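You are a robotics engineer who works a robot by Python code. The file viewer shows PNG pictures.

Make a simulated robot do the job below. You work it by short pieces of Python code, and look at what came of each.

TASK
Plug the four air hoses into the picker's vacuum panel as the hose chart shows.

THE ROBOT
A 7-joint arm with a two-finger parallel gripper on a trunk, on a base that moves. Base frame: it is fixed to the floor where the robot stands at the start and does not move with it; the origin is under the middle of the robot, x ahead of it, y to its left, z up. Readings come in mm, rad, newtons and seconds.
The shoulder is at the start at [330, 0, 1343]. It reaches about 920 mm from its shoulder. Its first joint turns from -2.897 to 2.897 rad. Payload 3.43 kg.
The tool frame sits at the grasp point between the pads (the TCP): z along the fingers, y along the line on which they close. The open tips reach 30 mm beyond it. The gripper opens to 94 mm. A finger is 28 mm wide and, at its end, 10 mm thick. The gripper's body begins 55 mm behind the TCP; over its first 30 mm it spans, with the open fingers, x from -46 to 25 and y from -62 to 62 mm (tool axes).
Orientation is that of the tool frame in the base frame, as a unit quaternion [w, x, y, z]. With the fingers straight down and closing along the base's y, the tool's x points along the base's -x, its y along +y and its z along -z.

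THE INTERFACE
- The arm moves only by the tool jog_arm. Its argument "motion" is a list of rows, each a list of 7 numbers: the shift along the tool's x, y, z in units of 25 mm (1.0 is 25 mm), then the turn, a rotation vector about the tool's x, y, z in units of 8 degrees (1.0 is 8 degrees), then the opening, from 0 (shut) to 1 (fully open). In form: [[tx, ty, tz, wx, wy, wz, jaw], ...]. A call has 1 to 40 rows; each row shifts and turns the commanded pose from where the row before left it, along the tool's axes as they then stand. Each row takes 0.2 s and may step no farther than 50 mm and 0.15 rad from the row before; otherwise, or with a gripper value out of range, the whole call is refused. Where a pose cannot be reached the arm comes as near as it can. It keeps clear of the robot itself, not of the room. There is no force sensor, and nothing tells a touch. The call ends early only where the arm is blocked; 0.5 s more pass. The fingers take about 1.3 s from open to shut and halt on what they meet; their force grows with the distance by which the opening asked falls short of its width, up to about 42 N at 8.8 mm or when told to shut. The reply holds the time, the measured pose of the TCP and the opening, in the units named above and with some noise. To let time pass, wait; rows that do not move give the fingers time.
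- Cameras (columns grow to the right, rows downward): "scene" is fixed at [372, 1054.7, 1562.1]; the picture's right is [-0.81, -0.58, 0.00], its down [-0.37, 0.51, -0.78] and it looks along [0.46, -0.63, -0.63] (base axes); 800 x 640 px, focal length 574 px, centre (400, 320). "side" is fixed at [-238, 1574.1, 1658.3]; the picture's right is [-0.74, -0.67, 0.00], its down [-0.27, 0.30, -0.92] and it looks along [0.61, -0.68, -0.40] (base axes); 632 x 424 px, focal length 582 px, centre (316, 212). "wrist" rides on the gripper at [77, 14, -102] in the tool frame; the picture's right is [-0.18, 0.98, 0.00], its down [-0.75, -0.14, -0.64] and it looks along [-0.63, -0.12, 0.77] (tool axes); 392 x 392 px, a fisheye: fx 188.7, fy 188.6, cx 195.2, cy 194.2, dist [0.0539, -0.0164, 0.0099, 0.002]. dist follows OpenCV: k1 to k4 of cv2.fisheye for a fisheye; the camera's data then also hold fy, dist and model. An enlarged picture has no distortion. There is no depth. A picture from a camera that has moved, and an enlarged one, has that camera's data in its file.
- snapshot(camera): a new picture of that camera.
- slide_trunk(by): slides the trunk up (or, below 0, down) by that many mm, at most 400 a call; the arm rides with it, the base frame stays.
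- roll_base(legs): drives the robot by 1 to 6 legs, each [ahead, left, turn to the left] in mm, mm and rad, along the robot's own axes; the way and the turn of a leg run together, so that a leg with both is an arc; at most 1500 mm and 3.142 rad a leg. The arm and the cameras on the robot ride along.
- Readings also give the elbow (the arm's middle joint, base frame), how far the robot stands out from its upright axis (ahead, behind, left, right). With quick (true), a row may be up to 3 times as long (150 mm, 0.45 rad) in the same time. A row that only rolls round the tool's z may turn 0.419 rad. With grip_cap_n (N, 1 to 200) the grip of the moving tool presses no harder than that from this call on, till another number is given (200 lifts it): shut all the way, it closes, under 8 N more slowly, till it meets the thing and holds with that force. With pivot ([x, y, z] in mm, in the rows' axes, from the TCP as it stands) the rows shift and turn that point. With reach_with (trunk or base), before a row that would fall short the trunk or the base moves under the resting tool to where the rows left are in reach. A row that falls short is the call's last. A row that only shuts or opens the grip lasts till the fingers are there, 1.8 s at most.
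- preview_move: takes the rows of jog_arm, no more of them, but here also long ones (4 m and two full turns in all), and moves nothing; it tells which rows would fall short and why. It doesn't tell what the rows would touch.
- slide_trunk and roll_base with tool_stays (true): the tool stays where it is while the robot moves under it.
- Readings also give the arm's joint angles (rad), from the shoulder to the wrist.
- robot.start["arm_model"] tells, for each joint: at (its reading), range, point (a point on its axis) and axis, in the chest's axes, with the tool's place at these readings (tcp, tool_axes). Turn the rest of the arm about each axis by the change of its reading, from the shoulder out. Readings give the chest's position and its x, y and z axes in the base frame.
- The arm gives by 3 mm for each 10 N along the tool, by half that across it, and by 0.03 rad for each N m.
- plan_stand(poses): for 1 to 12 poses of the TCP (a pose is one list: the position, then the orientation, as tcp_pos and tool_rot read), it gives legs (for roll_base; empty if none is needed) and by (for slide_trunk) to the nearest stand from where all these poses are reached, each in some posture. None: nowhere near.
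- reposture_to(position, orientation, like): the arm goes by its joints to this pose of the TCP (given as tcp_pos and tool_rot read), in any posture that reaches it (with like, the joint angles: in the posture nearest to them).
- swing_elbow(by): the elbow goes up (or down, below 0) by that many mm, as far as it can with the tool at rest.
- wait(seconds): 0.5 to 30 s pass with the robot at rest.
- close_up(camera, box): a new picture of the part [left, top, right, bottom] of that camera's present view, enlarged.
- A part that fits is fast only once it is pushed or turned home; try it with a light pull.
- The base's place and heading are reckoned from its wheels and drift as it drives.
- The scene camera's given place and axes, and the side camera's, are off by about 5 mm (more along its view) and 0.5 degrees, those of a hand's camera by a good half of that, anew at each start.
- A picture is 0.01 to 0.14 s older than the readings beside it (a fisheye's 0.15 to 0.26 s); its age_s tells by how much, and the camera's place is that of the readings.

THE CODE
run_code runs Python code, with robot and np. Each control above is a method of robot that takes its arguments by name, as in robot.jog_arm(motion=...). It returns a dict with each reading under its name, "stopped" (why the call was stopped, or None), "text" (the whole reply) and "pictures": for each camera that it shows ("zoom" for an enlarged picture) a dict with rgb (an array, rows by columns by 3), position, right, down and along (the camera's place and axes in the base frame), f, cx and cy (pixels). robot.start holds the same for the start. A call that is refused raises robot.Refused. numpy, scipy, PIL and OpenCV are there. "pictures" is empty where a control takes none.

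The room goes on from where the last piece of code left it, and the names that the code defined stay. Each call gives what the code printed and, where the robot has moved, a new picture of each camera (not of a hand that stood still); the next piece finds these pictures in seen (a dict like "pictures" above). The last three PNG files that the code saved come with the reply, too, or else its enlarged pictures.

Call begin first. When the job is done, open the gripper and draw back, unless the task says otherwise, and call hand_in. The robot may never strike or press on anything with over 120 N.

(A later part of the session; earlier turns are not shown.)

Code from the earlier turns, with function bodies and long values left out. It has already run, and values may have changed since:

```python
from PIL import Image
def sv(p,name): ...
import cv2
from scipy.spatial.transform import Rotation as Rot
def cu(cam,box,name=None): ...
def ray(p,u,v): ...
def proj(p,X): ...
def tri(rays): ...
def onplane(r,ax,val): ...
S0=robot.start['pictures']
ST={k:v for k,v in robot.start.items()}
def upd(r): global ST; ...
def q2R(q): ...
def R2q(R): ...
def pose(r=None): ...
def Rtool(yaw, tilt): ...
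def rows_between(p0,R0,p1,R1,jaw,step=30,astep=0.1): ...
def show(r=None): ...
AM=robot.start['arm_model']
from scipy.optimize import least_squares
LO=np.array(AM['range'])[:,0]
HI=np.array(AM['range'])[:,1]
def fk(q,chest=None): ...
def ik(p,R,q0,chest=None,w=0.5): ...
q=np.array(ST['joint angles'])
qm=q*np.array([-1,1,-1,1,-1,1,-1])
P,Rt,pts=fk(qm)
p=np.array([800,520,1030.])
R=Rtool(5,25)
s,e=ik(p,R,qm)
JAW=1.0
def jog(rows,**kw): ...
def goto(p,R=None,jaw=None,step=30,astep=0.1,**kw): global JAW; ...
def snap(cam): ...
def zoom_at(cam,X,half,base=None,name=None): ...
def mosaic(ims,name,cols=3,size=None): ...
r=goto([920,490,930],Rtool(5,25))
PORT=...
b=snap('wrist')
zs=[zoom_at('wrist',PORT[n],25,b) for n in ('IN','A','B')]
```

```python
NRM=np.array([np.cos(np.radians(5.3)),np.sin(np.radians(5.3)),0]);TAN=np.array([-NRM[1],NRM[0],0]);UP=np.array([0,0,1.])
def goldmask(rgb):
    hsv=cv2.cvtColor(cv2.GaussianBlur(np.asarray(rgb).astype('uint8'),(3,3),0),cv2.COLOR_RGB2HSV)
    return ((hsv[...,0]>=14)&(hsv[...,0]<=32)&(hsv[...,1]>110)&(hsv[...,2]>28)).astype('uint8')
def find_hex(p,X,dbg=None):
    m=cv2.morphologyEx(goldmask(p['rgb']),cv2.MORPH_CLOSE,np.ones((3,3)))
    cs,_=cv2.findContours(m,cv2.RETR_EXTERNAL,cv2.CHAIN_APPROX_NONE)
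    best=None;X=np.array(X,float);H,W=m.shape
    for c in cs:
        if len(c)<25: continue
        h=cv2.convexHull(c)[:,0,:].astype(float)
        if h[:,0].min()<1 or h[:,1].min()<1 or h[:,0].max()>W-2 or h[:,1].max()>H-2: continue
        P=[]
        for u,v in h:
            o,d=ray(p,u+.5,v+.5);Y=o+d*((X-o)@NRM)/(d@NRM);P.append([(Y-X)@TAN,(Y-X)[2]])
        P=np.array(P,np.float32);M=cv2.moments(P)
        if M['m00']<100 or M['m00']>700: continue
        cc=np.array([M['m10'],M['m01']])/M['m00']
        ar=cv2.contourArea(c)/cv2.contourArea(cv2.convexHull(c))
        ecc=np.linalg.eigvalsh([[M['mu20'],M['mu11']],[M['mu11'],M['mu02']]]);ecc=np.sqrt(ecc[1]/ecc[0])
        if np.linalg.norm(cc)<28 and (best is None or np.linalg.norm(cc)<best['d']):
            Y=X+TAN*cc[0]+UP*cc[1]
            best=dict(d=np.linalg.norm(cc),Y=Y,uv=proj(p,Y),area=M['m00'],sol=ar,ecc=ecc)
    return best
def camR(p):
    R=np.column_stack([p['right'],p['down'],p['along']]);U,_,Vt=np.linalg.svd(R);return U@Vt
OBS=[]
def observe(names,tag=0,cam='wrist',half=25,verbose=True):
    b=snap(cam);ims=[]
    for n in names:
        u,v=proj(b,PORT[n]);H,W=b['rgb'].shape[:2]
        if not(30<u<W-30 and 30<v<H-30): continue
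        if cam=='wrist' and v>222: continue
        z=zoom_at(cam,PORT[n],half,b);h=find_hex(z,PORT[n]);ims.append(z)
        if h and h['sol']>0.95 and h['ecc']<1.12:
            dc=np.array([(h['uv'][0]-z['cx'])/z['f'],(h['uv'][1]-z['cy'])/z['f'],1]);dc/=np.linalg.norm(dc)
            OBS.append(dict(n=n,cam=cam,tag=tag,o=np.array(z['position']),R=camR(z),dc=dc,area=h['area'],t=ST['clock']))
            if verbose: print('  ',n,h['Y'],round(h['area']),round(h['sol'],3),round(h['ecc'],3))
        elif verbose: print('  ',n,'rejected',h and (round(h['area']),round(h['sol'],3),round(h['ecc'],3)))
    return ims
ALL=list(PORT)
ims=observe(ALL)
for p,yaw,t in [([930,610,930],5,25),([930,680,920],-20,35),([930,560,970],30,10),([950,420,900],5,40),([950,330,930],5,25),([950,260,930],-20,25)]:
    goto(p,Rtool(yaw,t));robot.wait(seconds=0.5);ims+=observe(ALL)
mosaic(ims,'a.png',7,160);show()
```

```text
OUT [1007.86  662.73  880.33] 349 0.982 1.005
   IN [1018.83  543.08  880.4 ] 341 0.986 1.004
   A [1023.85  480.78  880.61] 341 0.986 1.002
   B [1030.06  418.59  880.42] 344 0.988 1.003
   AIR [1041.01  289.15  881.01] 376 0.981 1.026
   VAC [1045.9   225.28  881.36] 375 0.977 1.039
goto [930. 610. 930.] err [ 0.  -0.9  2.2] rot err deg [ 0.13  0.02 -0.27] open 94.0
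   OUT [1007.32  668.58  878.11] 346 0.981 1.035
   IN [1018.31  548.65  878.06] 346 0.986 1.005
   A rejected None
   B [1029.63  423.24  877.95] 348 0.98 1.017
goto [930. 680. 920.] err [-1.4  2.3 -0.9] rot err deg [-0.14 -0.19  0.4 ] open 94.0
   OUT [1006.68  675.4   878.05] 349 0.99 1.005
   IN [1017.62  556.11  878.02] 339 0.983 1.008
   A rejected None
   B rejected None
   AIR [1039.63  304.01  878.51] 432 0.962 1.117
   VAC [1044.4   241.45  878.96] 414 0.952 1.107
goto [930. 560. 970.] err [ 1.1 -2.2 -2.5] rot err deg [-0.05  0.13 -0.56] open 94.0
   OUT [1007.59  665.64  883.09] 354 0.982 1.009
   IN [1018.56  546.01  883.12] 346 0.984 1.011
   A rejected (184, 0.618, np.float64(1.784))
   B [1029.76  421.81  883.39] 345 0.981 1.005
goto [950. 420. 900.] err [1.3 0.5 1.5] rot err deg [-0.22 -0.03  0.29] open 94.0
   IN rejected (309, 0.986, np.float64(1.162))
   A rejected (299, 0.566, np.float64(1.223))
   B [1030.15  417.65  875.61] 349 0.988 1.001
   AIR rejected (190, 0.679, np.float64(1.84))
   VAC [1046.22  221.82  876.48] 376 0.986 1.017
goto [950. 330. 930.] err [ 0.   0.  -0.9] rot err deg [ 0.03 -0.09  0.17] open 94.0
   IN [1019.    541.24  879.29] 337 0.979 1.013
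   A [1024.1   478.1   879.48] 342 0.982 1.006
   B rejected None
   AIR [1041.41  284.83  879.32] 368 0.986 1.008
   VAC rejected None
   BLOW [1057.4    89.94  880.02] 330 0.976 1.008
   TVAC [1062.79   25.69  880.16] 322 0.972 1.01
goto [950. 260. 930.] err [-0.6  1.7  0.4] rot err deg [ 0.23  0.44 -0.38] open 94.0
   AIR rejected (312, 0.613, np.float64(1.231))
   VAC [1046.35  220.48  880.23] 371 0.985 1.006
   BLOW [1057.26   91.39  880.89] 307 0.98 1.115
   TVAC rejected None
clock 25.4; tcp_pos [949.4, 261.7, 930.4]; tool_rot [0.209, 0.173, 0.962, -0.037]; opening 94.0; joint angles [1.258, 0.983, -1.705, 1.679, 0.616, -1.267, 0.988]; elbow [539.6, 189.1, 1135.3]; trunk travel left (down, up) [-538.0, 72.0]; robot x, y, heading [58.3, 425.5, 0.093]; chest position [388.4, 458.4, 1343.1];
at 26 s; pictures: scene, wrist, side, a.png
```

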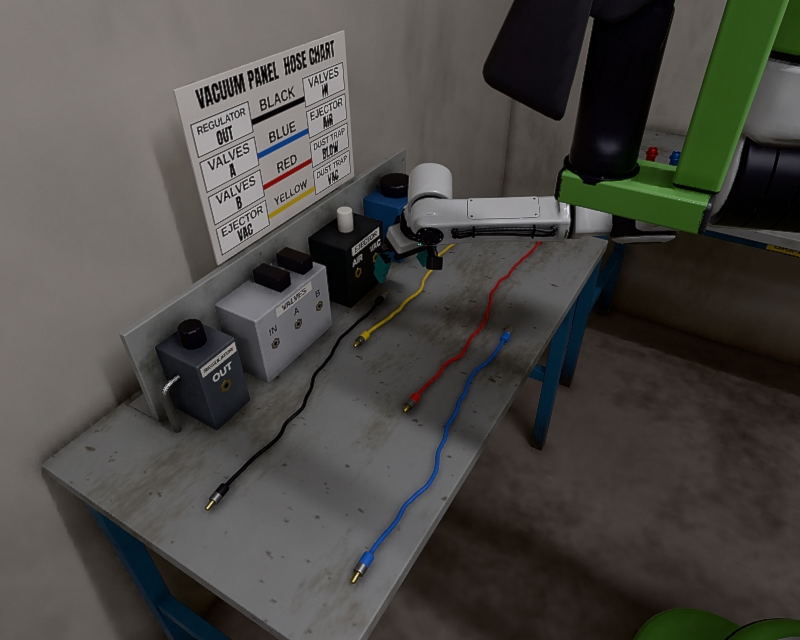

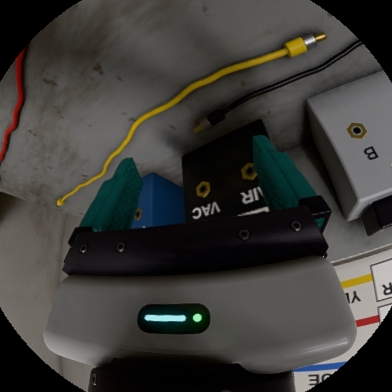

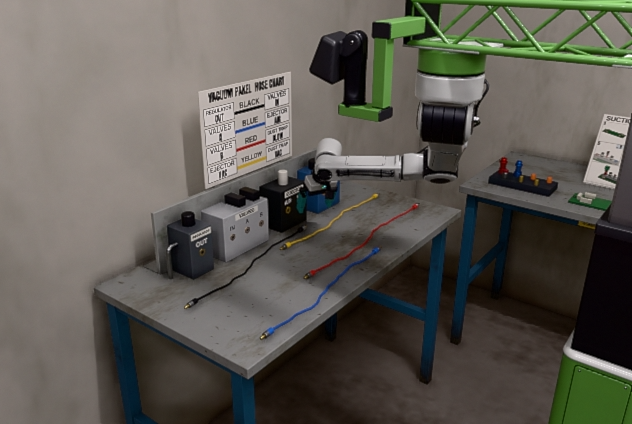

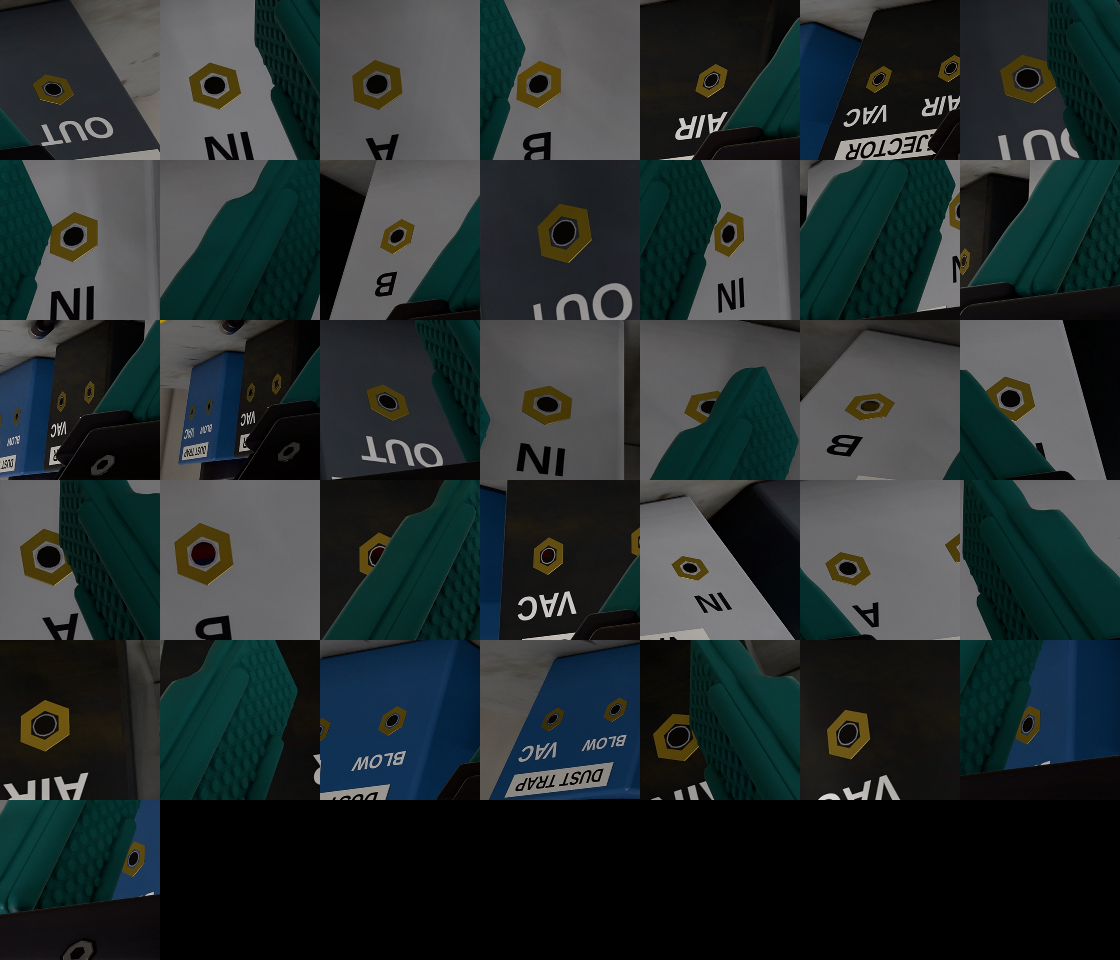

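```python
def ba(obs,prior_t=3.,prior_r=0.3,line=True):
    names=[n for n in ALL if any(o['n']==n for o in obs)]
    def unpack(x):
        dt,dr=x[:3],x[3:6];x0,z0,ang=x[6:9];s=x[9:]
        n=np.array([np.cos(ang),np.sin(ang),0]);t=np.array([-n[1],n[0],0])
        return dt,dr,{k:n*x0+t*s[i]+UP*z0 for i,k in enumerate(names)},ang
    def f(x,raw=False):
        dt,dr,P,ang=unpack(x);Rc=Rot.from_rotvec(dr).as_matrix();res=[]
        for o in obs:
            oo=o['o']+o['R']@dt;d=o['R']@Rc@o['dc'];v=P[o['n']]-oo
            e=v-d*(v@d); 
            res.append(e if raw else e/(0.3+0.001*np.linalg.norm(v)))
        if raw: return res
        return np.r_[np.concatenate(res),dt/prior_t,np.degrees(dr)/prior_r]
    x0=np.r_[np.zeros(6),np.dot(PORT['A'],NRM),880,np.radians(5.3),[np.dot(PORT[n],TAN) for n in names]]
    s=least_squares(f,x0,loss='soft_l1',x_scale=np.r_[1,1,1,.003,.003,.003,1,1,.002,np.ones(len(names))])
    cov=np.linalg.inv(s.jac.T@s.jac)
    return s.x,unpack(s.x),f(s.x,True),np.sqrt(np.diag(cov))
x,(dt,dr,P,ang),res,sd=ba(OBS)
print(dt,np.degrees(dr),np.degrees(ang),x[6:],'\n sd',sd[:3],np.degrees(sd[3:6]),sd[6:8],np.degrees(sd[8]))
for k in P: print(k,P[k])
for o,e in zip(OBS,res): print(o['n'],o['t'],e)
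```

```text
[-0.8  -2.27  4.9 ] [ 0.1  -0.18 -0.02] 5.051039278648778 [1071.98  871.11    0.09  577.38  452.94  387.3   322.95  187.88  119.85  -16.34  -84.25] 
 sd [1.36 2.17 1.07] [0.18 0.12 0.08] [1.16 2.17] 0.12242856377521424
OUT [1016.99  669.51  871.11]
IN [1027.94  545.56  871.11]
A [1033.72  480.18  871.11]
B [1039.39  416.08  871.11]
AIR [1051.28  281.53  871.11]
VAC [1057.27  213.77  871.11]
BLOW [1069.26   78.1   871.11]
TVAC [1075.24   10.46  871.11]
OUT 13.5 [-1.79  1.94 -0.25]
IN 13.5 [-1.04  2.26 -0.94]
A 13.5 [-0.51  1.22 -1.11]
B 13.5 [-0.31  1.16 -1.39]
AIR 13.5 [-0.21  0.72 -1.75]
VAC 13.5 [-0.33  0.38 -1.63]
OUT 14.7 [0.5  0.67 1.16]
IN 14.7 [0.63 0.3  0.95]
B 14.7 [0.62 0.11 0.98]
OUT 16.6 [-0.13 -0.63  0.19]
IN 16.6 [-0.31 -0.46  0.28]
AIR 16.6 [-0.22 -0.15  0.21]
VAC 16.6 [-0.15 -0.09  0.14]
OUT 19.5 [ 0.7  -0.72  0.09]
IN 19.5 [ 0.17 -0.53  0.11]
B 19.5 [-0.31 -0.54 -0.01]
B 21.8 [ 0.11 -0.17  0.42]
VAC 21.8 [-0.04 -0.02 -0.07]
IN 23.5 [ 0.08 -0.16 -0.17]
A 23.5 [ 0.47 -0.82 -0.27]
AIR 23.5 [-0.03 -0.2   0.04]
BLOW 23.5 [-0.01 -0.01  0.02]
TVAC 23.5 [0.02 0.   0.03]
VAC 25.4 [ 0.19 -0.06  0.38]
BLOW 25.4 [0.13 0.02 0.2 ]
at 26 s; pictures: none, as the robot has not moved
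```

```python
for k in P: PORT[k]=P[k].copy()
goto([970,480,905],Rtool(5,25))
for i in range(8):
    r=upd(robot.wait(seconds=0.5))
    z=zoom_at('wrist',PORT['A'],25);h=find_hex(z,PORT['A'])
    dc=np.array([(h['uv'][0]-z['cx'])/z['f'],(h['uv'][1]-z['cy'])/z['f']])
    print(r['tcp_pos'],r['tool_rot'],r['chest position'],z['position'],np.array(z['along'])*1000,dc*1000,h['Y'])
print(r['text'])
rr=robot.snapshot(camera='wrist');print(rr.keys(),rr['text'])
```

```text
goto [970. 480. 905.] err [-1.9 -0.4  0.7] rot err deg [-0.27 -0.22 -0.01] open 94.0
[968.2, 479.4, 905.8] [0.218, -0.042, 0.975, 0.008] [388.1, 457.6, 1341.9] [854.8 482.9 966.2] [ 904.3  -42.1 -424.8] [ 37.12 -41.62] [1033.48  482.72  873.93]
[968.1, 479.3, 905.7] [0.218, -0.042, 0.975, 0.008] [388.1, 457.6, 1341.9] [854.8 482.8 966.1] [ 904.2  -42.2 -424.9] [ 38.03 -41.75] [1033.48  482.78  873.82]
[968.1, 479.3, 905.7] [0.218, -0.042, 0.975, 0.008] [388.1, 457.6, 1341.9] [854.8 482.8 966.1] [ 904.2  -42.2 -424.9] [ 38.15 -41.73] [1033.48  482.8   873.83]
[968.2, 479.3, 905.7] [0.218, -0.042, 0.975, 0.008] [388.1, 457.6, 1341.9] [854.8 482.8 966.1] [ 904.2  -42.3 -424.8] [ 38.19 -41.75] [1033.48  482.8   873.83]
[968.1, 479.3, 905.7] [0.218, -0.042, 0.975, 0.008] [388.1, 457.6, 1341.9] [854.8 482.8 966.1] [ 904.2  -42.3 -424.9] [ 38.07 -41.78] [1033.48  482.78  873.82]
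[968.1, 479.3, 905.7] [0.218, -0.042, 0.975, 0.008] [388.1, 457.6, 1341.9] [854.8 482.8 966.1] [ 904.2  -42.2 -424.9] [ 38.15 -41.79] [1033.48  482.8   873.82]
[968.1, 479.3, 905.7] [0.218, -0.042, 0.975, 0.008] [388.1, 457.6, 1341.9] [854.8 482.8 966.1] [ 904.2  -42.3 -424.9] [ 38.09 -41.75] [1033.48  482.79  873.82]
[968.1, 479.3, 905.7] [0.218, -0.042, 0.975, 0.008] [388.1, 457.6, 1341.9] [854.8 482.8 966.1] [ 904.2  -42.3 -424.9] [ 38.15 -41.74] [1033.48  482.8   873.83]
clock: 31.9
tcp_pos: [968.1, 479.3, 905.7]
tool_rot: [0.218, -0.042, 0.975, 0.008]
opening: 94.0
joint angles: [0.93, 0.946, -1.759, 1.686, 0.576, -1.208, 0.93]
elbow: [614.8, 265.8, 1115.9]
trunk travel left (down, up): [-538.0, 72.0]
robot x, y, heading: [58.3, 425.5, 0.093]
stands out: [936.0, 450.0, 317.0, 323.0]
chest position: [388.1, 457.6, 1341.9]
chest axes: [[0.9958, 0.0912, -0.0002], [-0.0912, 0.9958, 0.0], [0.0002, 0.0, 1.0]]
dict_keys(['stopped', 'text', 'taken', 'pictures']) taken
at 32 s; pictures: scene, wrist, side, 096_zoom.png, 099_zoom.png, 102_zoom.png
```

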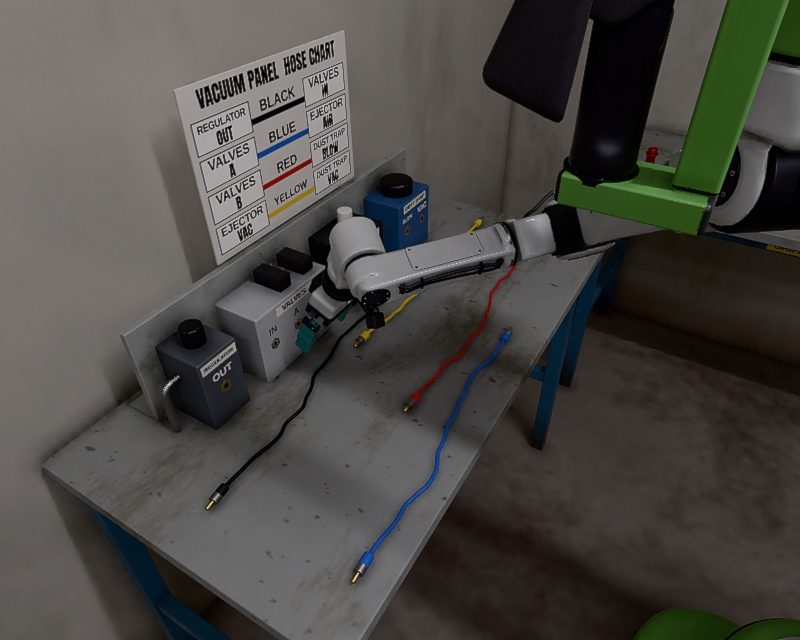

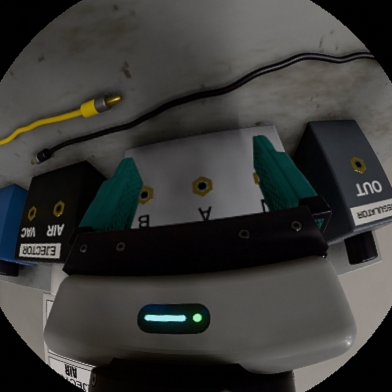

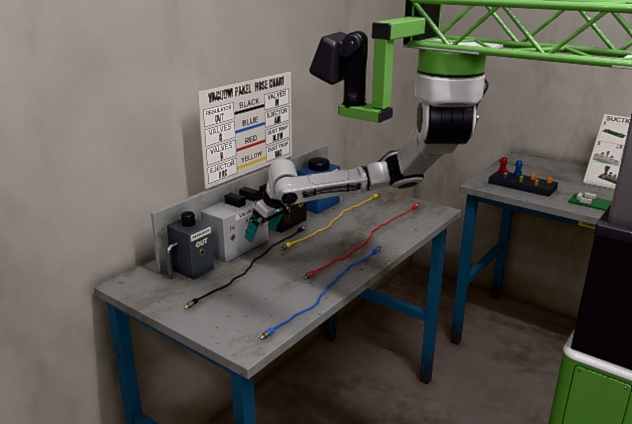

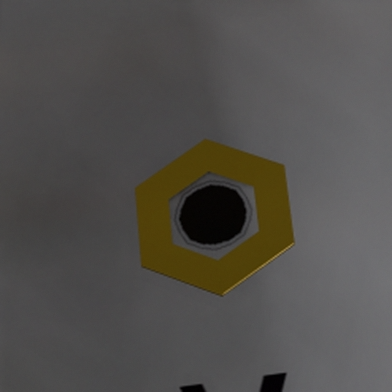

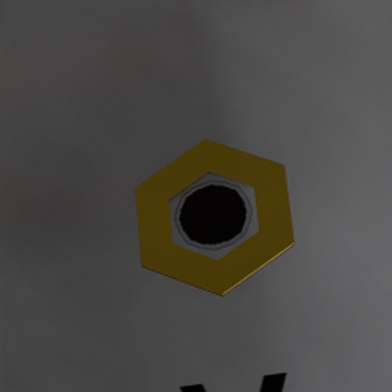

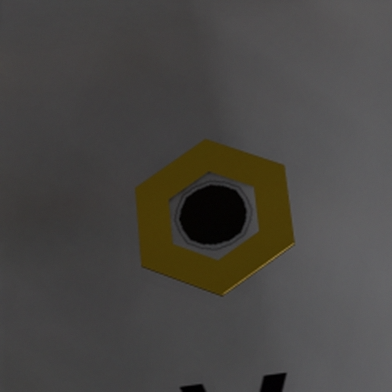

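```python
import time
t0=time.time()
observe(ALL,verbose=False)
for p,yaw,t in [([960,480,930],40,20),([950,470,950],-35,20),([940,480,890],5,45),([960,545,940],5,0),([950,600,900],25,35),([960,668,910],5,20),([900,560,960],-10,15),([900,380,960],20,15),([980,282,910],5,20),([980,214,910],5,20),([960,200,940],-40,25)]:
    goto(p,Rtool(yaw,t));upd(robot.wait(seconds=0.5));observe(ALL,verbose=False)
goto([780,400,1000],Rtool(5,20))
ims=observe(ALL,cam='scene',half=54)
ims+=observe(ALL,cam='side',half=36)
mosaic(ims,'a.png',4,200);print(len(OBS),time.time()-t0)
```

```text
goto [960. 480. 930.] err [ 0.4 -0.2 -1. ] rot err deg [0.13 0.06 0.28] open 94.0
goto [950. 470. 950.] err [ 0.  -1.1  0.2] rot err deg [ 0.19 -0.37 -0.19] open 94.0
goto [940. 480. 890.] err [-1.5  0.9  1.3] rot err deg [-0.39  0.38 -0.19] open 94.0
goto [960. 545. 940.] err [ 0.3 -0.4  0.5] rot err deg [ 0.24 -0.22  0.16] open 94.0
goto [950. 600. 900.] err [-0.1 -0.4 -0.5] rot err deg [-0.15  0.18 -0.09] open 94.0
goto [960. 668. 910.] err [1.4 0.5 0.9] rot err deg [ 0.12  0.06 -0.44] open 94.0
goto [900. 560. 960.] err [ 0.  -0.7  1.4] rot err deg [ 0.13 -0.25  0.06] open 94.0
goto [900. 380. 960.] err [ 2.3  0.7 -0.8] rot err deg [0.11 0.08 0.23] open 94.0
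goto [980. 282. 910.] err [-1.3  0.4 -0.2] rot err deg [0.15 0.18 0.03] open 94.0
goto [980. 214. 910.] err [-0.8 -1.2  1.1] rot err deg [-0.34 -0.18 -0.41] open 94.0
goto [960. 200. 940.] err [0.4 0.4 0.4] rot err deg [-0.1  -0.14  0.24] open 94.0
goto [ 780.  400. 1000.] err [-0.8  1.2  0.7] rot err deg [-0.05  0.06 -0.12] open 94.0
   OUT [1017.41  664.9   863.12] 403 0.974 1.038
   IN [1028.7   537.44  862.51] 373 0.971 1.027
   A [1034.58  470.94  862.2 ] 378 0.967 1.031
   B [1040.48  404.28  861.86] 380 0.967 1.036
   AIR [1052.86  264.44  861.37] 437 0.974 1.088
   VAC [1059.08  194.22  860.99] 447 0.967 1.097
   BLOW [1071.62   52.61  860.29] 356 0.981 1.055
   TVAC rejected None
   OUT [1016.48  674.94  875.18] 382 0.962 1.028
   IN [1027.53  550.03  874.7 ] 329 0.973 1.023
   A [1033.28  484.96  874.36] 338 0.959 1.001
   B [1039.02  420.01  874.12] 336 0.966 1.02
   AIR [1051.06  283.84  873.73] 441 0.977 1.061
   VAC [1057.07  215.9   873.51] 449 0.979 1.063
   BLOW rejected None
   TVAC rejected None
77 111.75961565971375
at 60 s; pictures: scene, wrist, side, a.png
```

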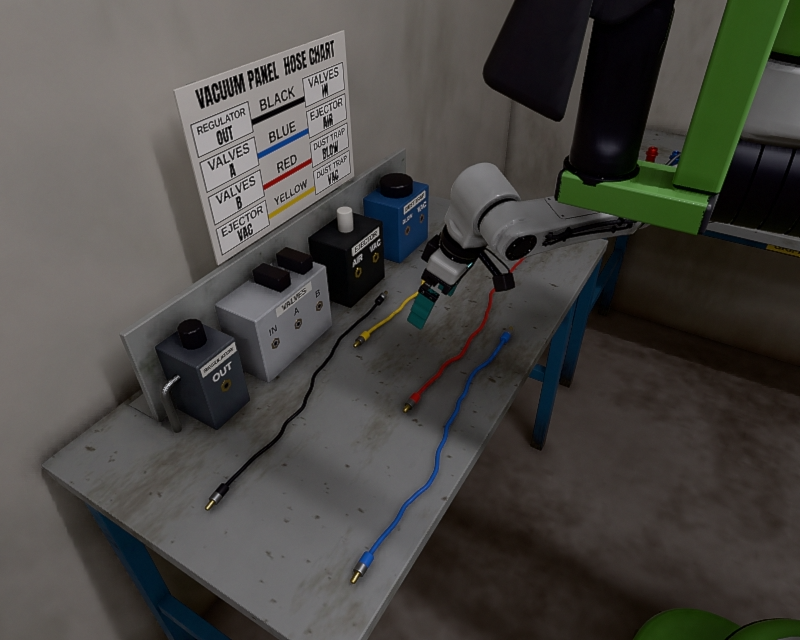

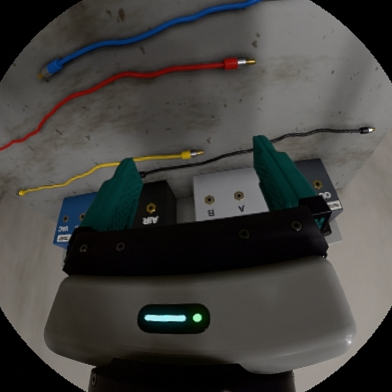

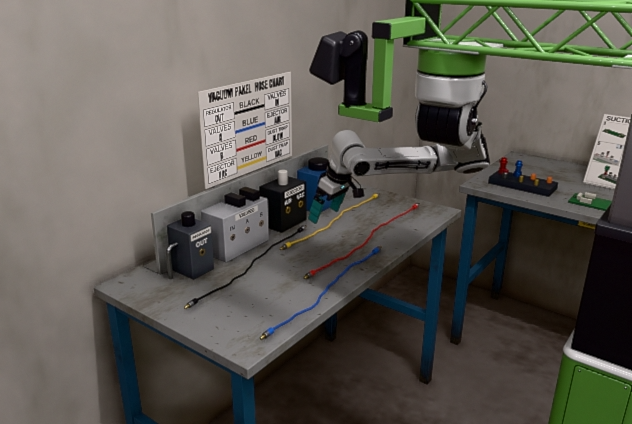

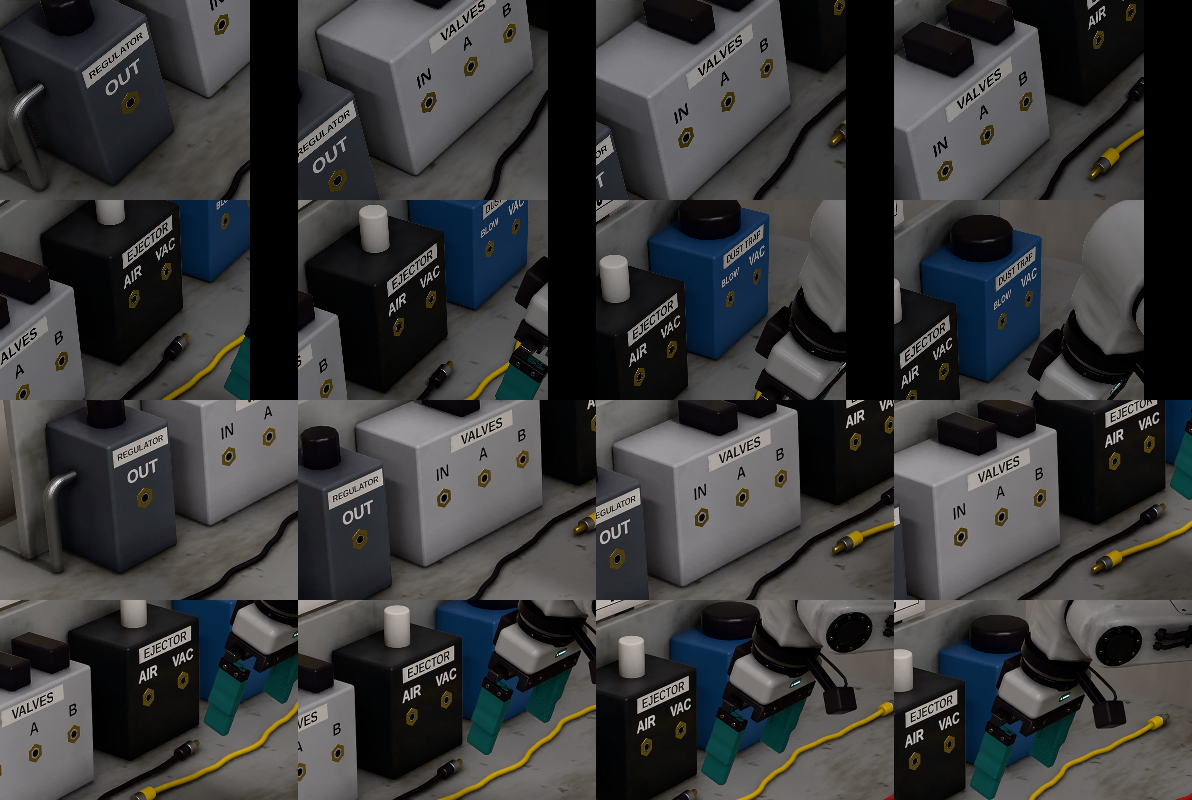

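```python
BOX={'OUT':0,'IN':1,'A':1,'B':1,'AIR':2,'VAC':2,'BLOW':3,'TVAC':3}
def ba2(obs,freebox=5.):
    ts=sorted({o['t'] for o in obs if o['cam']=='wrist'});ti={t:i for i,t in enumerate(ts)}
    def unpack(x):
        cams={c:(x[6*i:6*i+3],np.radians(x[6*i+3:6*i+6])) for i,c in enumerate(['wrist','scene','side'])}
        x0,z0,ang=x[18:21];ang=np.radians(ang);s=x[21:29];bo=x[29:37].reshape(4,2);pe=x[37:].reshape(-1,6)
        n=np.array([np.cos(ang),np.sin(ang),0]);t=np.array([-n[1],n[0],0])
        return cams,{k:n*(x0+bo[BOX[k],0])+t*s[i]+UP*(z0+bo[BOX[k],1]) for i,k in enumerate(ALL)},ang,bo,pe
    def f(x,raw=False):
        cams,P,ang,bo,pe=unpack(x);res=[]
        Rc={c:Rot.from_rotvec(v[1]).as_matrix() for c,v in cams.items()}
        Rp=Rot.from_rotvec(np.radians(pe[:,3:])).as_matrix()
        for o in obs:
            c=o['cam'];oo=o['o']+o['R']@cams[c][0];d=o['R']@Rc[c]@o['dc']
            if c=='wrist':
                i=ti[o['t']];tc=o['o']+o['R'][:,2]*128
                oo=tc+Rp[i]@(oo-tc)+pe[i,:3];d=Rp[i]@d
            v=P[o['n']]-oo;e=v-d*(v@d)
            res.append(e if raw else e/((0.05+0.0005*np.linalg.norm(v)) if c=='wrist' else 0.3))
        if raw: return res
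        return np.r_[np.concatenate(res),x[:3]/3,x[3:6]/.3,x[6:9]/6,x[9:12]/.5,x[12:15]/6,x[15:18]/.5,bo.ravel()/freebox,(pe/np.array([.7,.7,.7,.15,.15,.15])).ravel()]
    x0=np.r_[np.zeros(18),np.dot(PORT['A'],NRM),871,5.1,[np.dot(PORT[n],TAN) for n in ALL],np.zeros(8+6*len(ts))]
    s=least_squares(f,x0,loss='soft_l1',max_nfev=40)
    return s.x,unpack(s.x),f(s.x,True),np.sqrt(np.diag(np.linalg.inv(s.jac.T@s.jac)))
for fb in (5.,0.05):
    x,(CAL,P,ang,bo,pe),res,sd=ba2(OBS,fb)
    print(x[:18].reshape(3,6),'\nsd',sd[:18].reshape(3,6),x[18:29],sd[18:21],bo.T,pe.std(0),np.abs(res).max(),np.std(res))
for k in P: print(k,P[k])
```

```text
[[ 1.3   2.01  2.84  0.04 -0.13  0.05]
 [ 0.72 -4.79  8.3  -0.05 -0.59  0.03]
 [ 1.8  -0.45  5.2   0.06 -0.05 -0.19]] 
sd [[0.71 1.27 0.77 0.13 0.09 0.07]
 [4.84 5.42 3.43 0.25 0.23 0.25]
 [5.5  5.4  4.83 0.15 0.16 0.19]] [1072.25  875.72    5.05  579.88  455.21  390.21  325.24  189.38  121.29  -14.74  -82.49] [2.72 2.84 0.12] [[ 0.11  0.14  0.05 -0.29]
 [-0.21 -0.17  0.02  0.36]] [0.65 0.68 0.58 0.04 0.04 0.05] 0.1329483798037927 0.0327991155131744
[[ 1.26  2.11  2.89  0.06 -0.11  0.06]
 [ 0.64 -4.75  8.66 -0.05 -0.6   0.03]
 [ 1.94 -0.58  5.72  0.06 -0.05 -0.17]] 
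sd [[0.7  1.27 0.77 0.12 0.08 0.07]
 [4.8  5.4  3.34 0.24 0.23 0.25]
 [5.56 5.41 4.81 0.15 0.16 0.19]] [1072.51  875.58    5.06  579.64  455.    390.    325.04  189.08  120.98  -15.65  -83.58] [0.97 1.32 0.11] [[-0.   -0.    0.    0.  ]
 [ 0.   -0.01  0.01  0.  ]] [0.65 0.68 0.58 0.04 0.04 0.05] 0.12869412290399396 0.033507569922591074
OUT [1017.22  671.95  875.58]
IN [1028.21  547.8   875.57]
A [1033.94  483.05  875.57]
B [1039.67  418.34  875.57]
AIR [1051.66  282.91  875.59]
VAC [1057.66  215.08  875.59]
BLOW [1069.71   78.98  875.58]
TVAC [1075.7    11.32  875.58]
at 60 s; pictures: none, as the robot has not moved
```

```python
for k in P: PORT[k]=P[k].copy()
PORT0={k:v.copy() for k,v in PORT.items()}
YAW=float(np.degrees(ang));NRM=np.array([np.cos(ang),np.sin(ang),0]);TAN=np.array([-NRM[1],NRM[0],0])
def fix(p,cam):
    p=dict(p);R=camR(p);dt,dr=CAL[cam];p['position']=np.array(p['position'])+R@dt
    R=R@Rot.from_rotvec(dr).as_matrix();p['right'],p['down'],p['along']=R.T;return p
def snap(cam): return fix(robot.snapshot(camera=cam)['pictures'][cam],cam)
def cu(cam,box,name=None):
    p=fix(robot.close_up(camera=cam,box=[int(b) for b in box])['pictures']['zoom'],cam)
    if name: sv(p,name)
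    return p
SC=fix(S0['scene'],'scene');SD=fix(S0['side'],'side')
for n,a in [('blk1',(216,498)),('blk2',(381,298)),('yel1',(362,339)),('yel2',(478,222)),('red1',(411,403)),('red2',(541,239)),('blu1',(361,568)),('blu2',(507,335))]:
    print(n,onplane(ray(SC,*a),2,808))
zs=zoom_at('scene',[1022,600,800],54,SC,'a.png')
goto([880,720,930],Rtool(60,20))
goto([895,795,880],Rtool(98,20));upd(robot.wait(seconds=0.5))
zw=zoom_at('wrist',[897,800,808],33,name='b.png')
zs2=zoom_at('scene',[897,800,825],54,SC,'c.png');show()
```

```text
blk1 [906.9  803.25 808.  ]
blk2 [1014.5   255.71  808.  ]
yel1 [960.98 387.44 808.  ]
yel2 [1012.24 -161.81  808.  ]
red1 [780.35 471.79 808.  ]
red2 [ 838.77 -178.46  808.  ]
blu1 [659.58 759.54 808.  ]
blu2 [730.73 206.4  808.  ]
goto [880. 720. 930.] err [0.3 0.3 0.8] rot err deg [ 0.09 -0.18  0.19] open 94.0
goto [895. 795. 880.] err [-0.3  0.9  1.2] rot err deg [0.07 0.24 0.03] open 94.0
clock 65.1; tcp_pos [894.7, 795.9, 881.3]; tool_rot [-0.115, 0.742, -0.647, -0.132]; opening 94.0; joint angles [0.216, 1.159, -1.768, 1.335, 1.368, -0.981, -0.476]; elbow [726.6, 451.2, 1187.2]; trunk travel left (down, up) [-538.0, 72.0]; robot x, y, heading [58.3, 425.5, 0.093]; chest position [388.5, 457.0, 1340.8];
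at 65 s; pictures: scene, wrist, side, a.png, b.png, c.png
```

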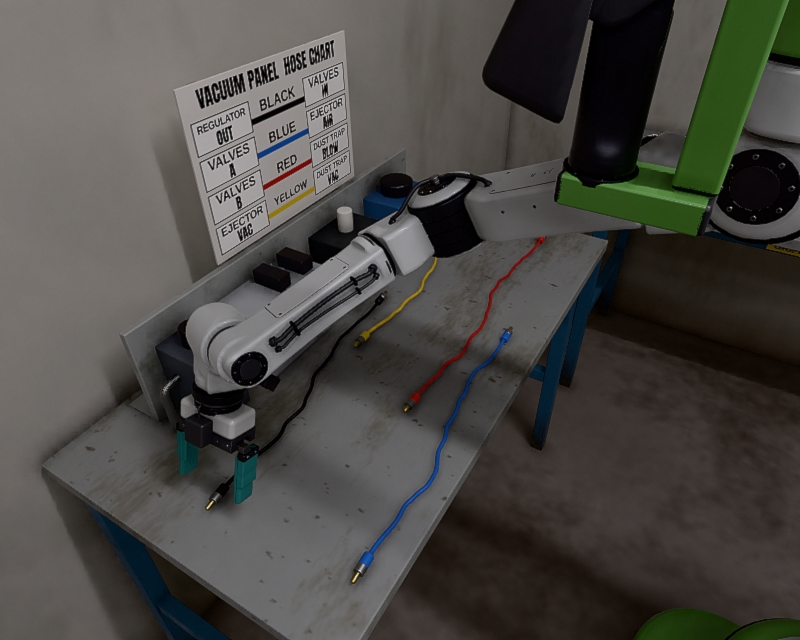

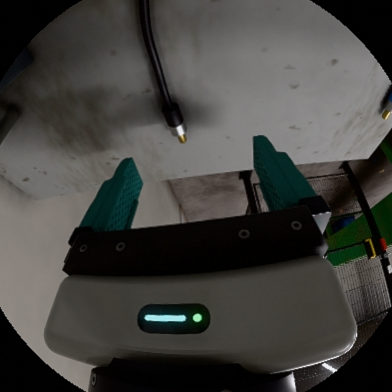

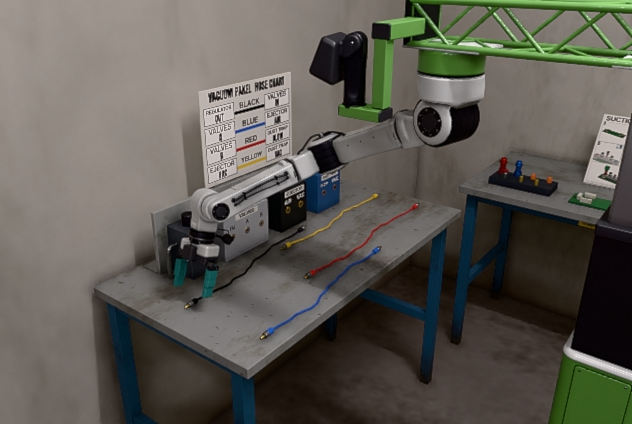

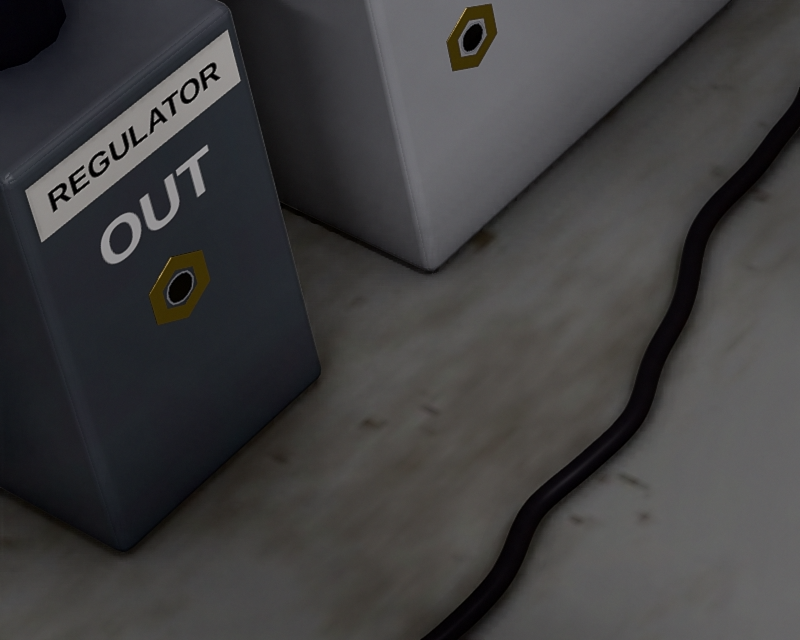

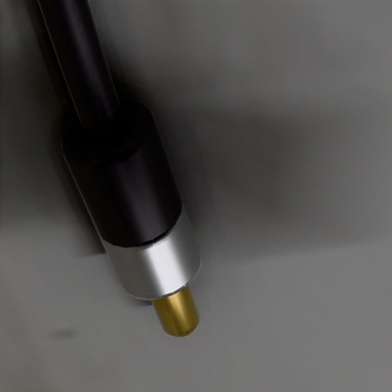

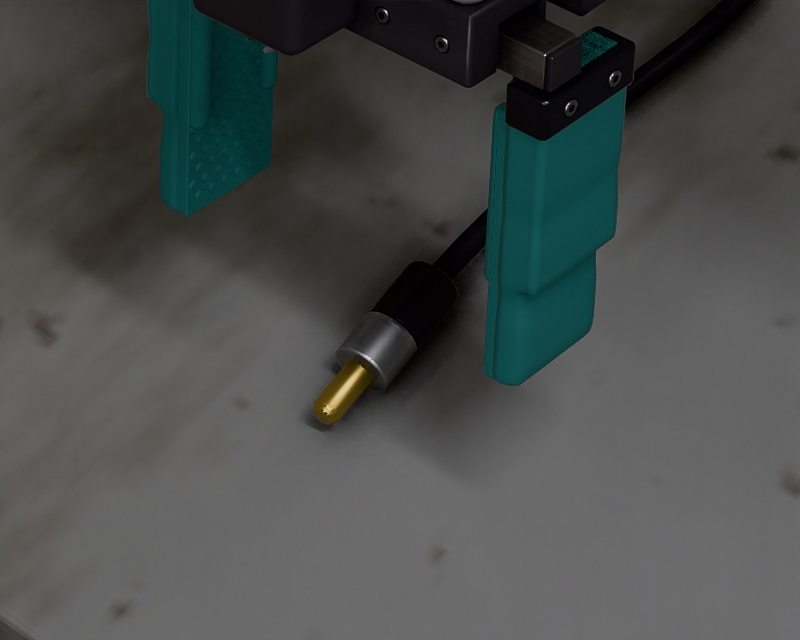

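```python
def onface(r,off=0):
    o,d=r; return o+d*((PORT['A']-o)@NRM-off)/(d@NRM)
for uv in [(180,288),(220,468),(560,160),(100,100),(472,38)]: print(uv,onface(ray(zs,*uv)))
T,e=tri([ray(zw,180,318),ray(zs2,328,410)]);print('tip centre',T,e)
print('pin r',19/zw['f']*np.linalg.norm(T-zw['position']),15/zs2['f']*np.linalg.norm(T-zs2['position']))
for n,uv in [('front',(361,369)),('collar',(390,331)),('rear',(436,279))]:
    X=onplane(ray(zs2,*uv),2,T[2]);print(n,X,np.linalg.norm(X-T),np.degrees(np.arctan2(*(T-X)[1::-1])))
print('body d',np.hypot(416-367,345-313)/zs2['f']*np.linalg.norm(T-zs2['position']))
p,R=pose()
for sx in(-14,14):
  for sy in (-57,-47,47,57): print(sx,sy,proj(zs2,p+R@[sx,sy,30]))
Image.fromarray(cv2.resize(zs2['rgb'][230:450,280:500],None,fx=4,fy=4,interpolation=cv2.INTER_CUBIC)).save('a.png')
Image.fromarray(cv2.resize(zw['rgb'],None,fx=2,fy=2,interpolation=cv2.INTER_CUBIC)).save('b.png')
```

```text
(180, 288) [1017.22  671.94  875.45]
(220, 468) [1016.93  675.21  803.37]
(560, 160) [1030.63  520.43  802.26]
(100, 100) [1016.48  680.27  953.38]
(472, 38) [1028.21  547.82  875.52]
tip centre [902.37 822.91 809.67] [0.07, 0.07]
pin r 3.894286629260249 4.155499331302315
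front [904.98 810.27 809.67] 12.90724681938776 101.64856124348839
collar [907.84 798.57 809.67] 24.952578799579413 102.66201748160418
rear [910.53 781.2  809.67] 42.50195907343197 101.05731750022152
body d 16.212957550696558
-14 -57 [152.43 213.97]
-14 -47 [182.26 229.96]
-14 47 [476.24 387.59]
-14 57 [509.04 405.18]
14 -57 [238.32 160.9 ]
14 -47 [267.69 176.22]
14 47 [556.77 326.99]
14 57 [588.98 343.79]
at 65 s; pictures: a.png, b.png
```

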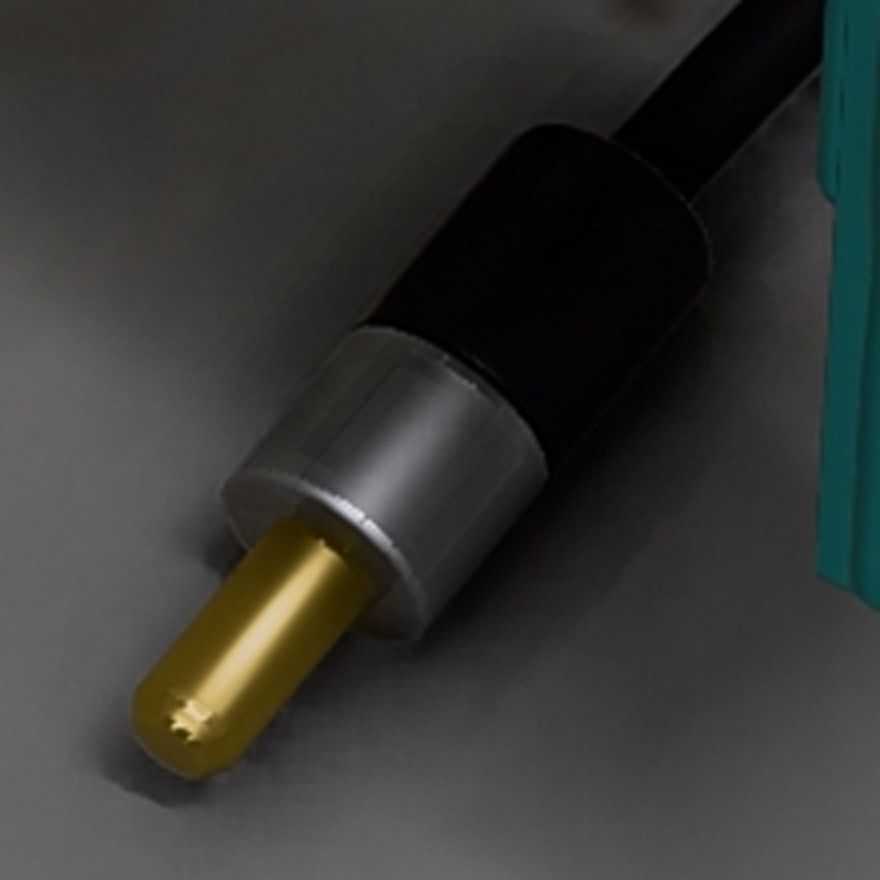

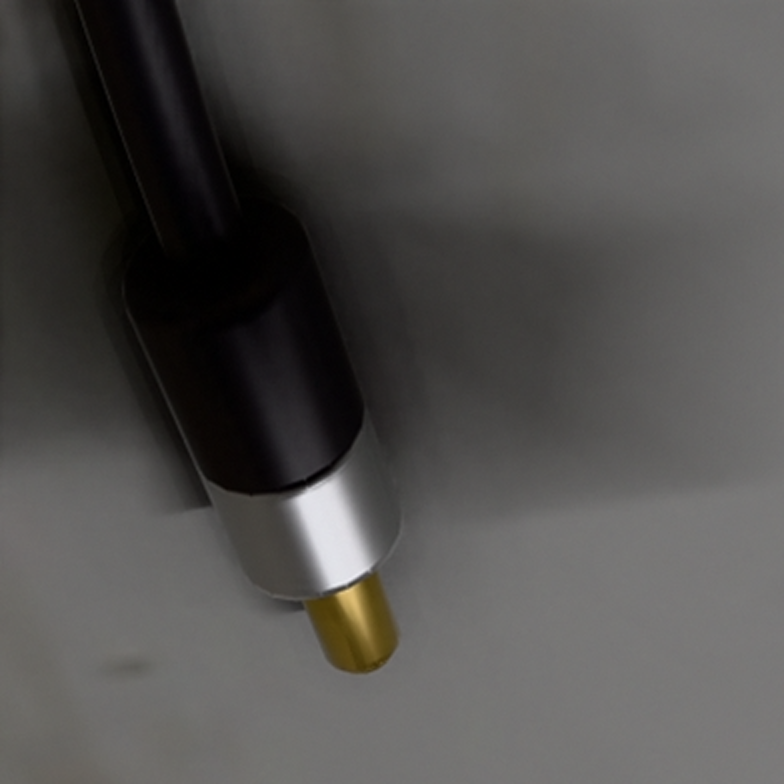

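```python
DIM=dict(rp=4.0,lp=16.0,rb=8.7,lc=12.5,lb=31.0)
def axdir(yaw,pitch=0):
    y,p=np.radians([yaw,pitch]);return np.array([np.cos(y)*np.cos(p),np.sin(y)*np.cos(p),np.sin(p)])
def projv(p,X):
    d=np.atleast_2d(X)-p['position'];z=d@p['along']
    return np.c_[p['cx']+p['f']*(d@p['right'])/z,p['cy']+p['f']*(d@p['down'])/z]
def circ(C,a,r,n=48):
    u=np.cross(a,UP);u/=np.linalg.norm(u);v=np.cross(u,a);t=np.linspace(0,2*np.pi,n)
    return C+r*(np.outer(np.cos(t),u)+np.outer(np.sin(t),v))
def overlay(p,F,a,scale=2,crop=None,extra=(),gain=1.5):
    # F: centre of the body's front face, a: axis (towards the pin)
    im=cv2.resize(np.clip(np.asarray(p['rgb'])*gain,0,255).astype('uint8'),None,fx=scale,fy=scale,interpolation=cv2.INTER_CUBIC)
    def pl(P,c): cv2.polylines(im,[np.round((projv(p,P)*scale-.5)*16).astype('int32')],False,c,1,cv2.LINE_AA,4)
    D=DIM
    if F is not None:
        for s,r,c in [(0,D['rb'],(0,255,0)),(-D['lc'],D['rb'],(0,255,0)),(-D['lb'],D['rb'],(0,255,0)),(D['lp']-2.5,D['rp'],(255,0,255)),(D['lp'],D['rp']-2.3,(255,0,255))]: pl(circ(F+a*s,a,r),c)
        w=np.cross(a,F-p['position']);w/=np.linalg.norm(w)
        for sg in(-1,1):
            pl(np.array([F+sg*w*D['rb'],F-a*D['lb']+sg*w*D['rb']]),(0,255,0));pl(np.array([F+sg*w*D['rp'],F+a*(D['lp']-2.5)+sg*w*D['rp']]),(255,0,255))
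    for P in extra: pl(P,(0,255,255))
    if crop:
        c=projv(p,F-a*5)[0]*scale;h=crop*scale
        im=np.pad(im,((h,h),(h,h),(0,0)));x0,y0=int(np.clip(c[0],0,im.shape[1]-2*h)),int(np.clip(c[1],0,im.shape[0]-2*h));im=im[y0:y0+2*h,x0:x0+2*h]
    return im
a=axdir(101.5);F=T-a*13
mosaic([overlay(zw,F,a,2),overlay(zs2,F,a,4,98)],'a.png')
```

```text
at 65 s; pictures: a.png
```

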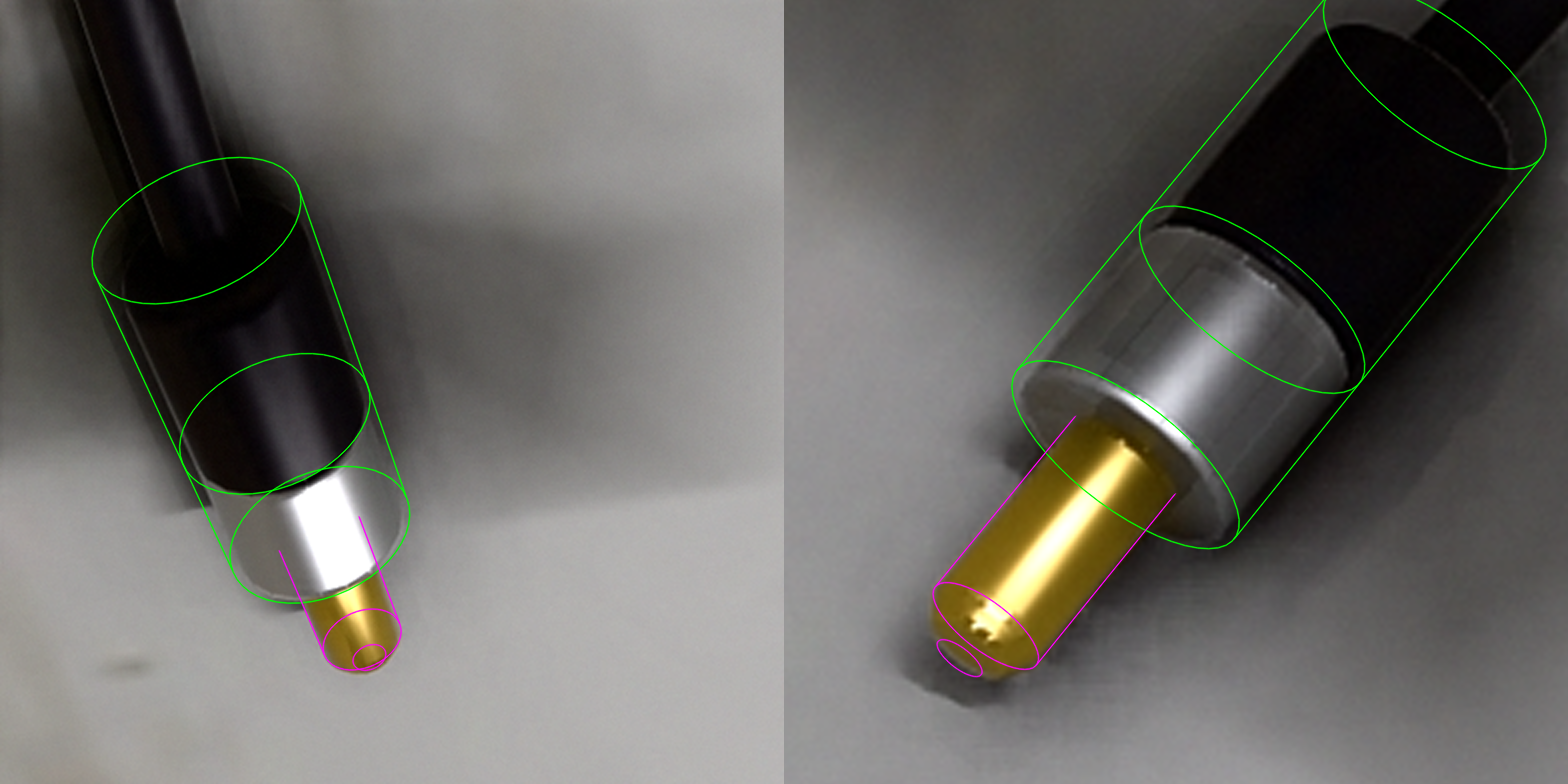

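```python
DIM.update(rp=3.8,rb=8.1,lc=12.3,lb=30.0)
ZT=801.7;ZA=ZT+8.0
from scipy.ndimage import map_coordinates,gaussian_filter
def prep(p):
    if '_lab' not in p:
        rgb=np.asarray(p['rgb']).astype('uint8')
        p['_lab']=gaussian_filter(np.sqrt(rgb.astype(float)+4),(0.8,0.8,0))
        hsv=cv2.cvtColor(cv2.GaussianBlur(rgb,(5,5),0),cv2.COLOR_RGB2HSV)
        teal=((hsv[...,0]>78)&(hsv[...,0]<98)&(hsv[...,1]>110)&(hsv[...,2]>10)).astype('uint8')
        p['_teal']=cv2.dilate(cv2.morphologyEx(teal,cv2.MORPH_OPEN,np.ones((3,3))),np.ones((7,7)))
    return p
def plug_edges(p,F,a):
    # outline points and outward helper points, in 3D
    D=DIM;v=F-p['position'];v/=np.linalg.norm(v);w=np.cross(a,v);w/=np.linalg.norm(w);n=np.cross(w,a) # n: across the axis, away from the camera
    if n@v<0:n=-n
    c=a@v;s=np.sqrt(1-c*c);pts=[];out=[]
    s0=max(1.5,np.sqrt(D['rb']**2-D['rp']**2)*c/s+1.5)
    for sg in(-1,1):
        for t in np.linspace(s0,12,8): pts.append(F+a*t+sg*w*D['rp']);out.append(sg*w)
        for t in np.linspace(-27,-1.5,14): pts.append(F+a*t+sg*w*(D['rb'] if t>-D['lc'] else D['rb']-.15));out.append(sg*w)
    ap=a-v*c;ap/=np.linalg.norm(ap)
    for th in np.radians(np.linspace(-60,60,9)):
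        e=ap*np.cos(th)+w*np.sin(th);pts.append(F+a*12.6+e*D['rp']);out.append(e)
    for th in np.radians(np.linspace(-60,60,11)):
        e=-n*np.cos(th)+w*np.sin(th);pts.append(F-a*D['lc']+e*D['rb']);out.append(ap)
    return np.array(pts),np.array(out)
def search(p,uv,nn,rad,sig=None):
    ts=np.arange(-rad,rad+.01,.5);lab=p['_lab'];H,W=lab.shape[:2];tt=np.c_[-nn[:,1],nn[:,0]]
    prof=0
    for k in(-1.5,0,1.5):
        Q=uv[:,None,:]+nn[:,None,:]*ts[None,:,None]+k*tt[:,None,:]-.5
        prof=prof+np.stack([map_coordinates(lab[...,ch],[Q[...,1],Q[...,0]],order=1,mode='nearest') for ch in range(3)],-1)/3
    g=np.gradient(prof,axis=1);gm=g.mean(-1,keepdims=True);g=np.sqrt(((g-gm)**2).sum(-1)*4+3*gm[...,0]**2)
    i=(g*np.exp(-.5*(ts/(sig or rad))**2)).argmax(1);E=uv+nn*ts[i][:,None];gv=g[np.arange(len(i)),i]
    ok=(uv[:,0]>2)&(uv[:,0]<W-2)&(uv[:,1]>2)&(uv[:,1]<H-2)&(i>0)&(i<len(ts)-1)&(gv>0.08)
    for Z in (E,uv): ok&=p['_teal'][np.clip(Z[:,1].astype(int),0,H-1),np.clip(Z[:,0].astype(int),0,W-1)]==0
    return E,ok,gv
def fit_plug(pics,F,yaw,pitch=0,prior=(20,20,20,20,20),rads=(3,2,1.2,.8,.6)):
    x0=np.r_[F,yaw,pitch].astype(float);x=x0.copy()
    for p in pics: prep(p)
    for rad in rads:
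        M=[]
        for p in pics:
            P,O=plug_edges(p,x[:3],axdir(*x[3:]));uv=projv(p,P);nn=projv(p,P+O*.1)-uv;nn/=np.linalg.norm(nn,axis=1)[:,None]
            k=p['f']/((x[:3]-p['position'])@p['along']);E,ok,gv=search(p,uv,nn,max(2,rad*k));M.append((E,nn,ok,k,np.minimum(1,gv/.3)))
        def f(y):
            r=[((projv(p,plug_edges(p,y[:3],axdir(*y[3:]))[0])-E)*nn).sum(1)[ok]/k/.15*w[ok] for p,(E,nn,ok,k,w) in zip(pics,M)]
            return np.r_[np.concatenate(r),(y-x0)/np.array(prior)]
        s=least_squares(f,x,loss='cauchy');x=s.x
    print('plug fit',x,'n',[int(m[2].sum()) for m in M],'med res mm',round(float(np.median(np.abs(s.fun[:-5]))*.15),3))
    return x
xx=fit_plug([zw,zs2],F,101.5)
i1=[overlay(zw,xx[:3],axdir(*xx[3:]),2),overlay(zs2,xx[:3],axdir(*xx[3:]),4,98)];mosaic(i1,'a.png',size=500)
goto([880,700,930],Rtool(98,20))
goto([940,365,890],Rtool(98,20));upd(robot.wait(seconds=0.5))
zw=zoom_at('wrist',[961,392,ZA],36);zs=zoom_at('scene',[961,392,ZA],54,SC)
mosaic([overlay(zw,np.array([960,400,ZA]),axdir(100),2),overlay(zs,np.array([960,400,ZA]),axdir(100),4,98)],'b.png');show()
```

```text
plug fit [904.99 810.76 809.32 100.89  -0.78] n [61, 63] med res mm 0.105
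goto [880. 700. 930.] err [0.8 0.2 0.4] rot err deg [ 0.24  0.12 -0.16] open 94.0
goto [940. 365. 890.] err [ 1.2 -1.3  0.2] rot err deg [-0.06 -0.15  0.29] open 94.0
clock 69.7; tcp_pos [941.1, 363.5, 890.1]; tool_rot [-0.114, 0.745, -0.645, -0.129]; opening 94.0; joint angles [0.955, 1.243, -1.827, 1.337, 1.644, -1.136, -1.285]; elbow [642.2, 214.7, 1216.2]; trunk travel left (down, up) [-538.0, 72.0]; robot x, y, heading [58.3, 425.5, 0.093]; chest position [388.2, 457.2, 1343.6];
at 70 s; pictures: scene, wrist, side, a.png, b.png
```

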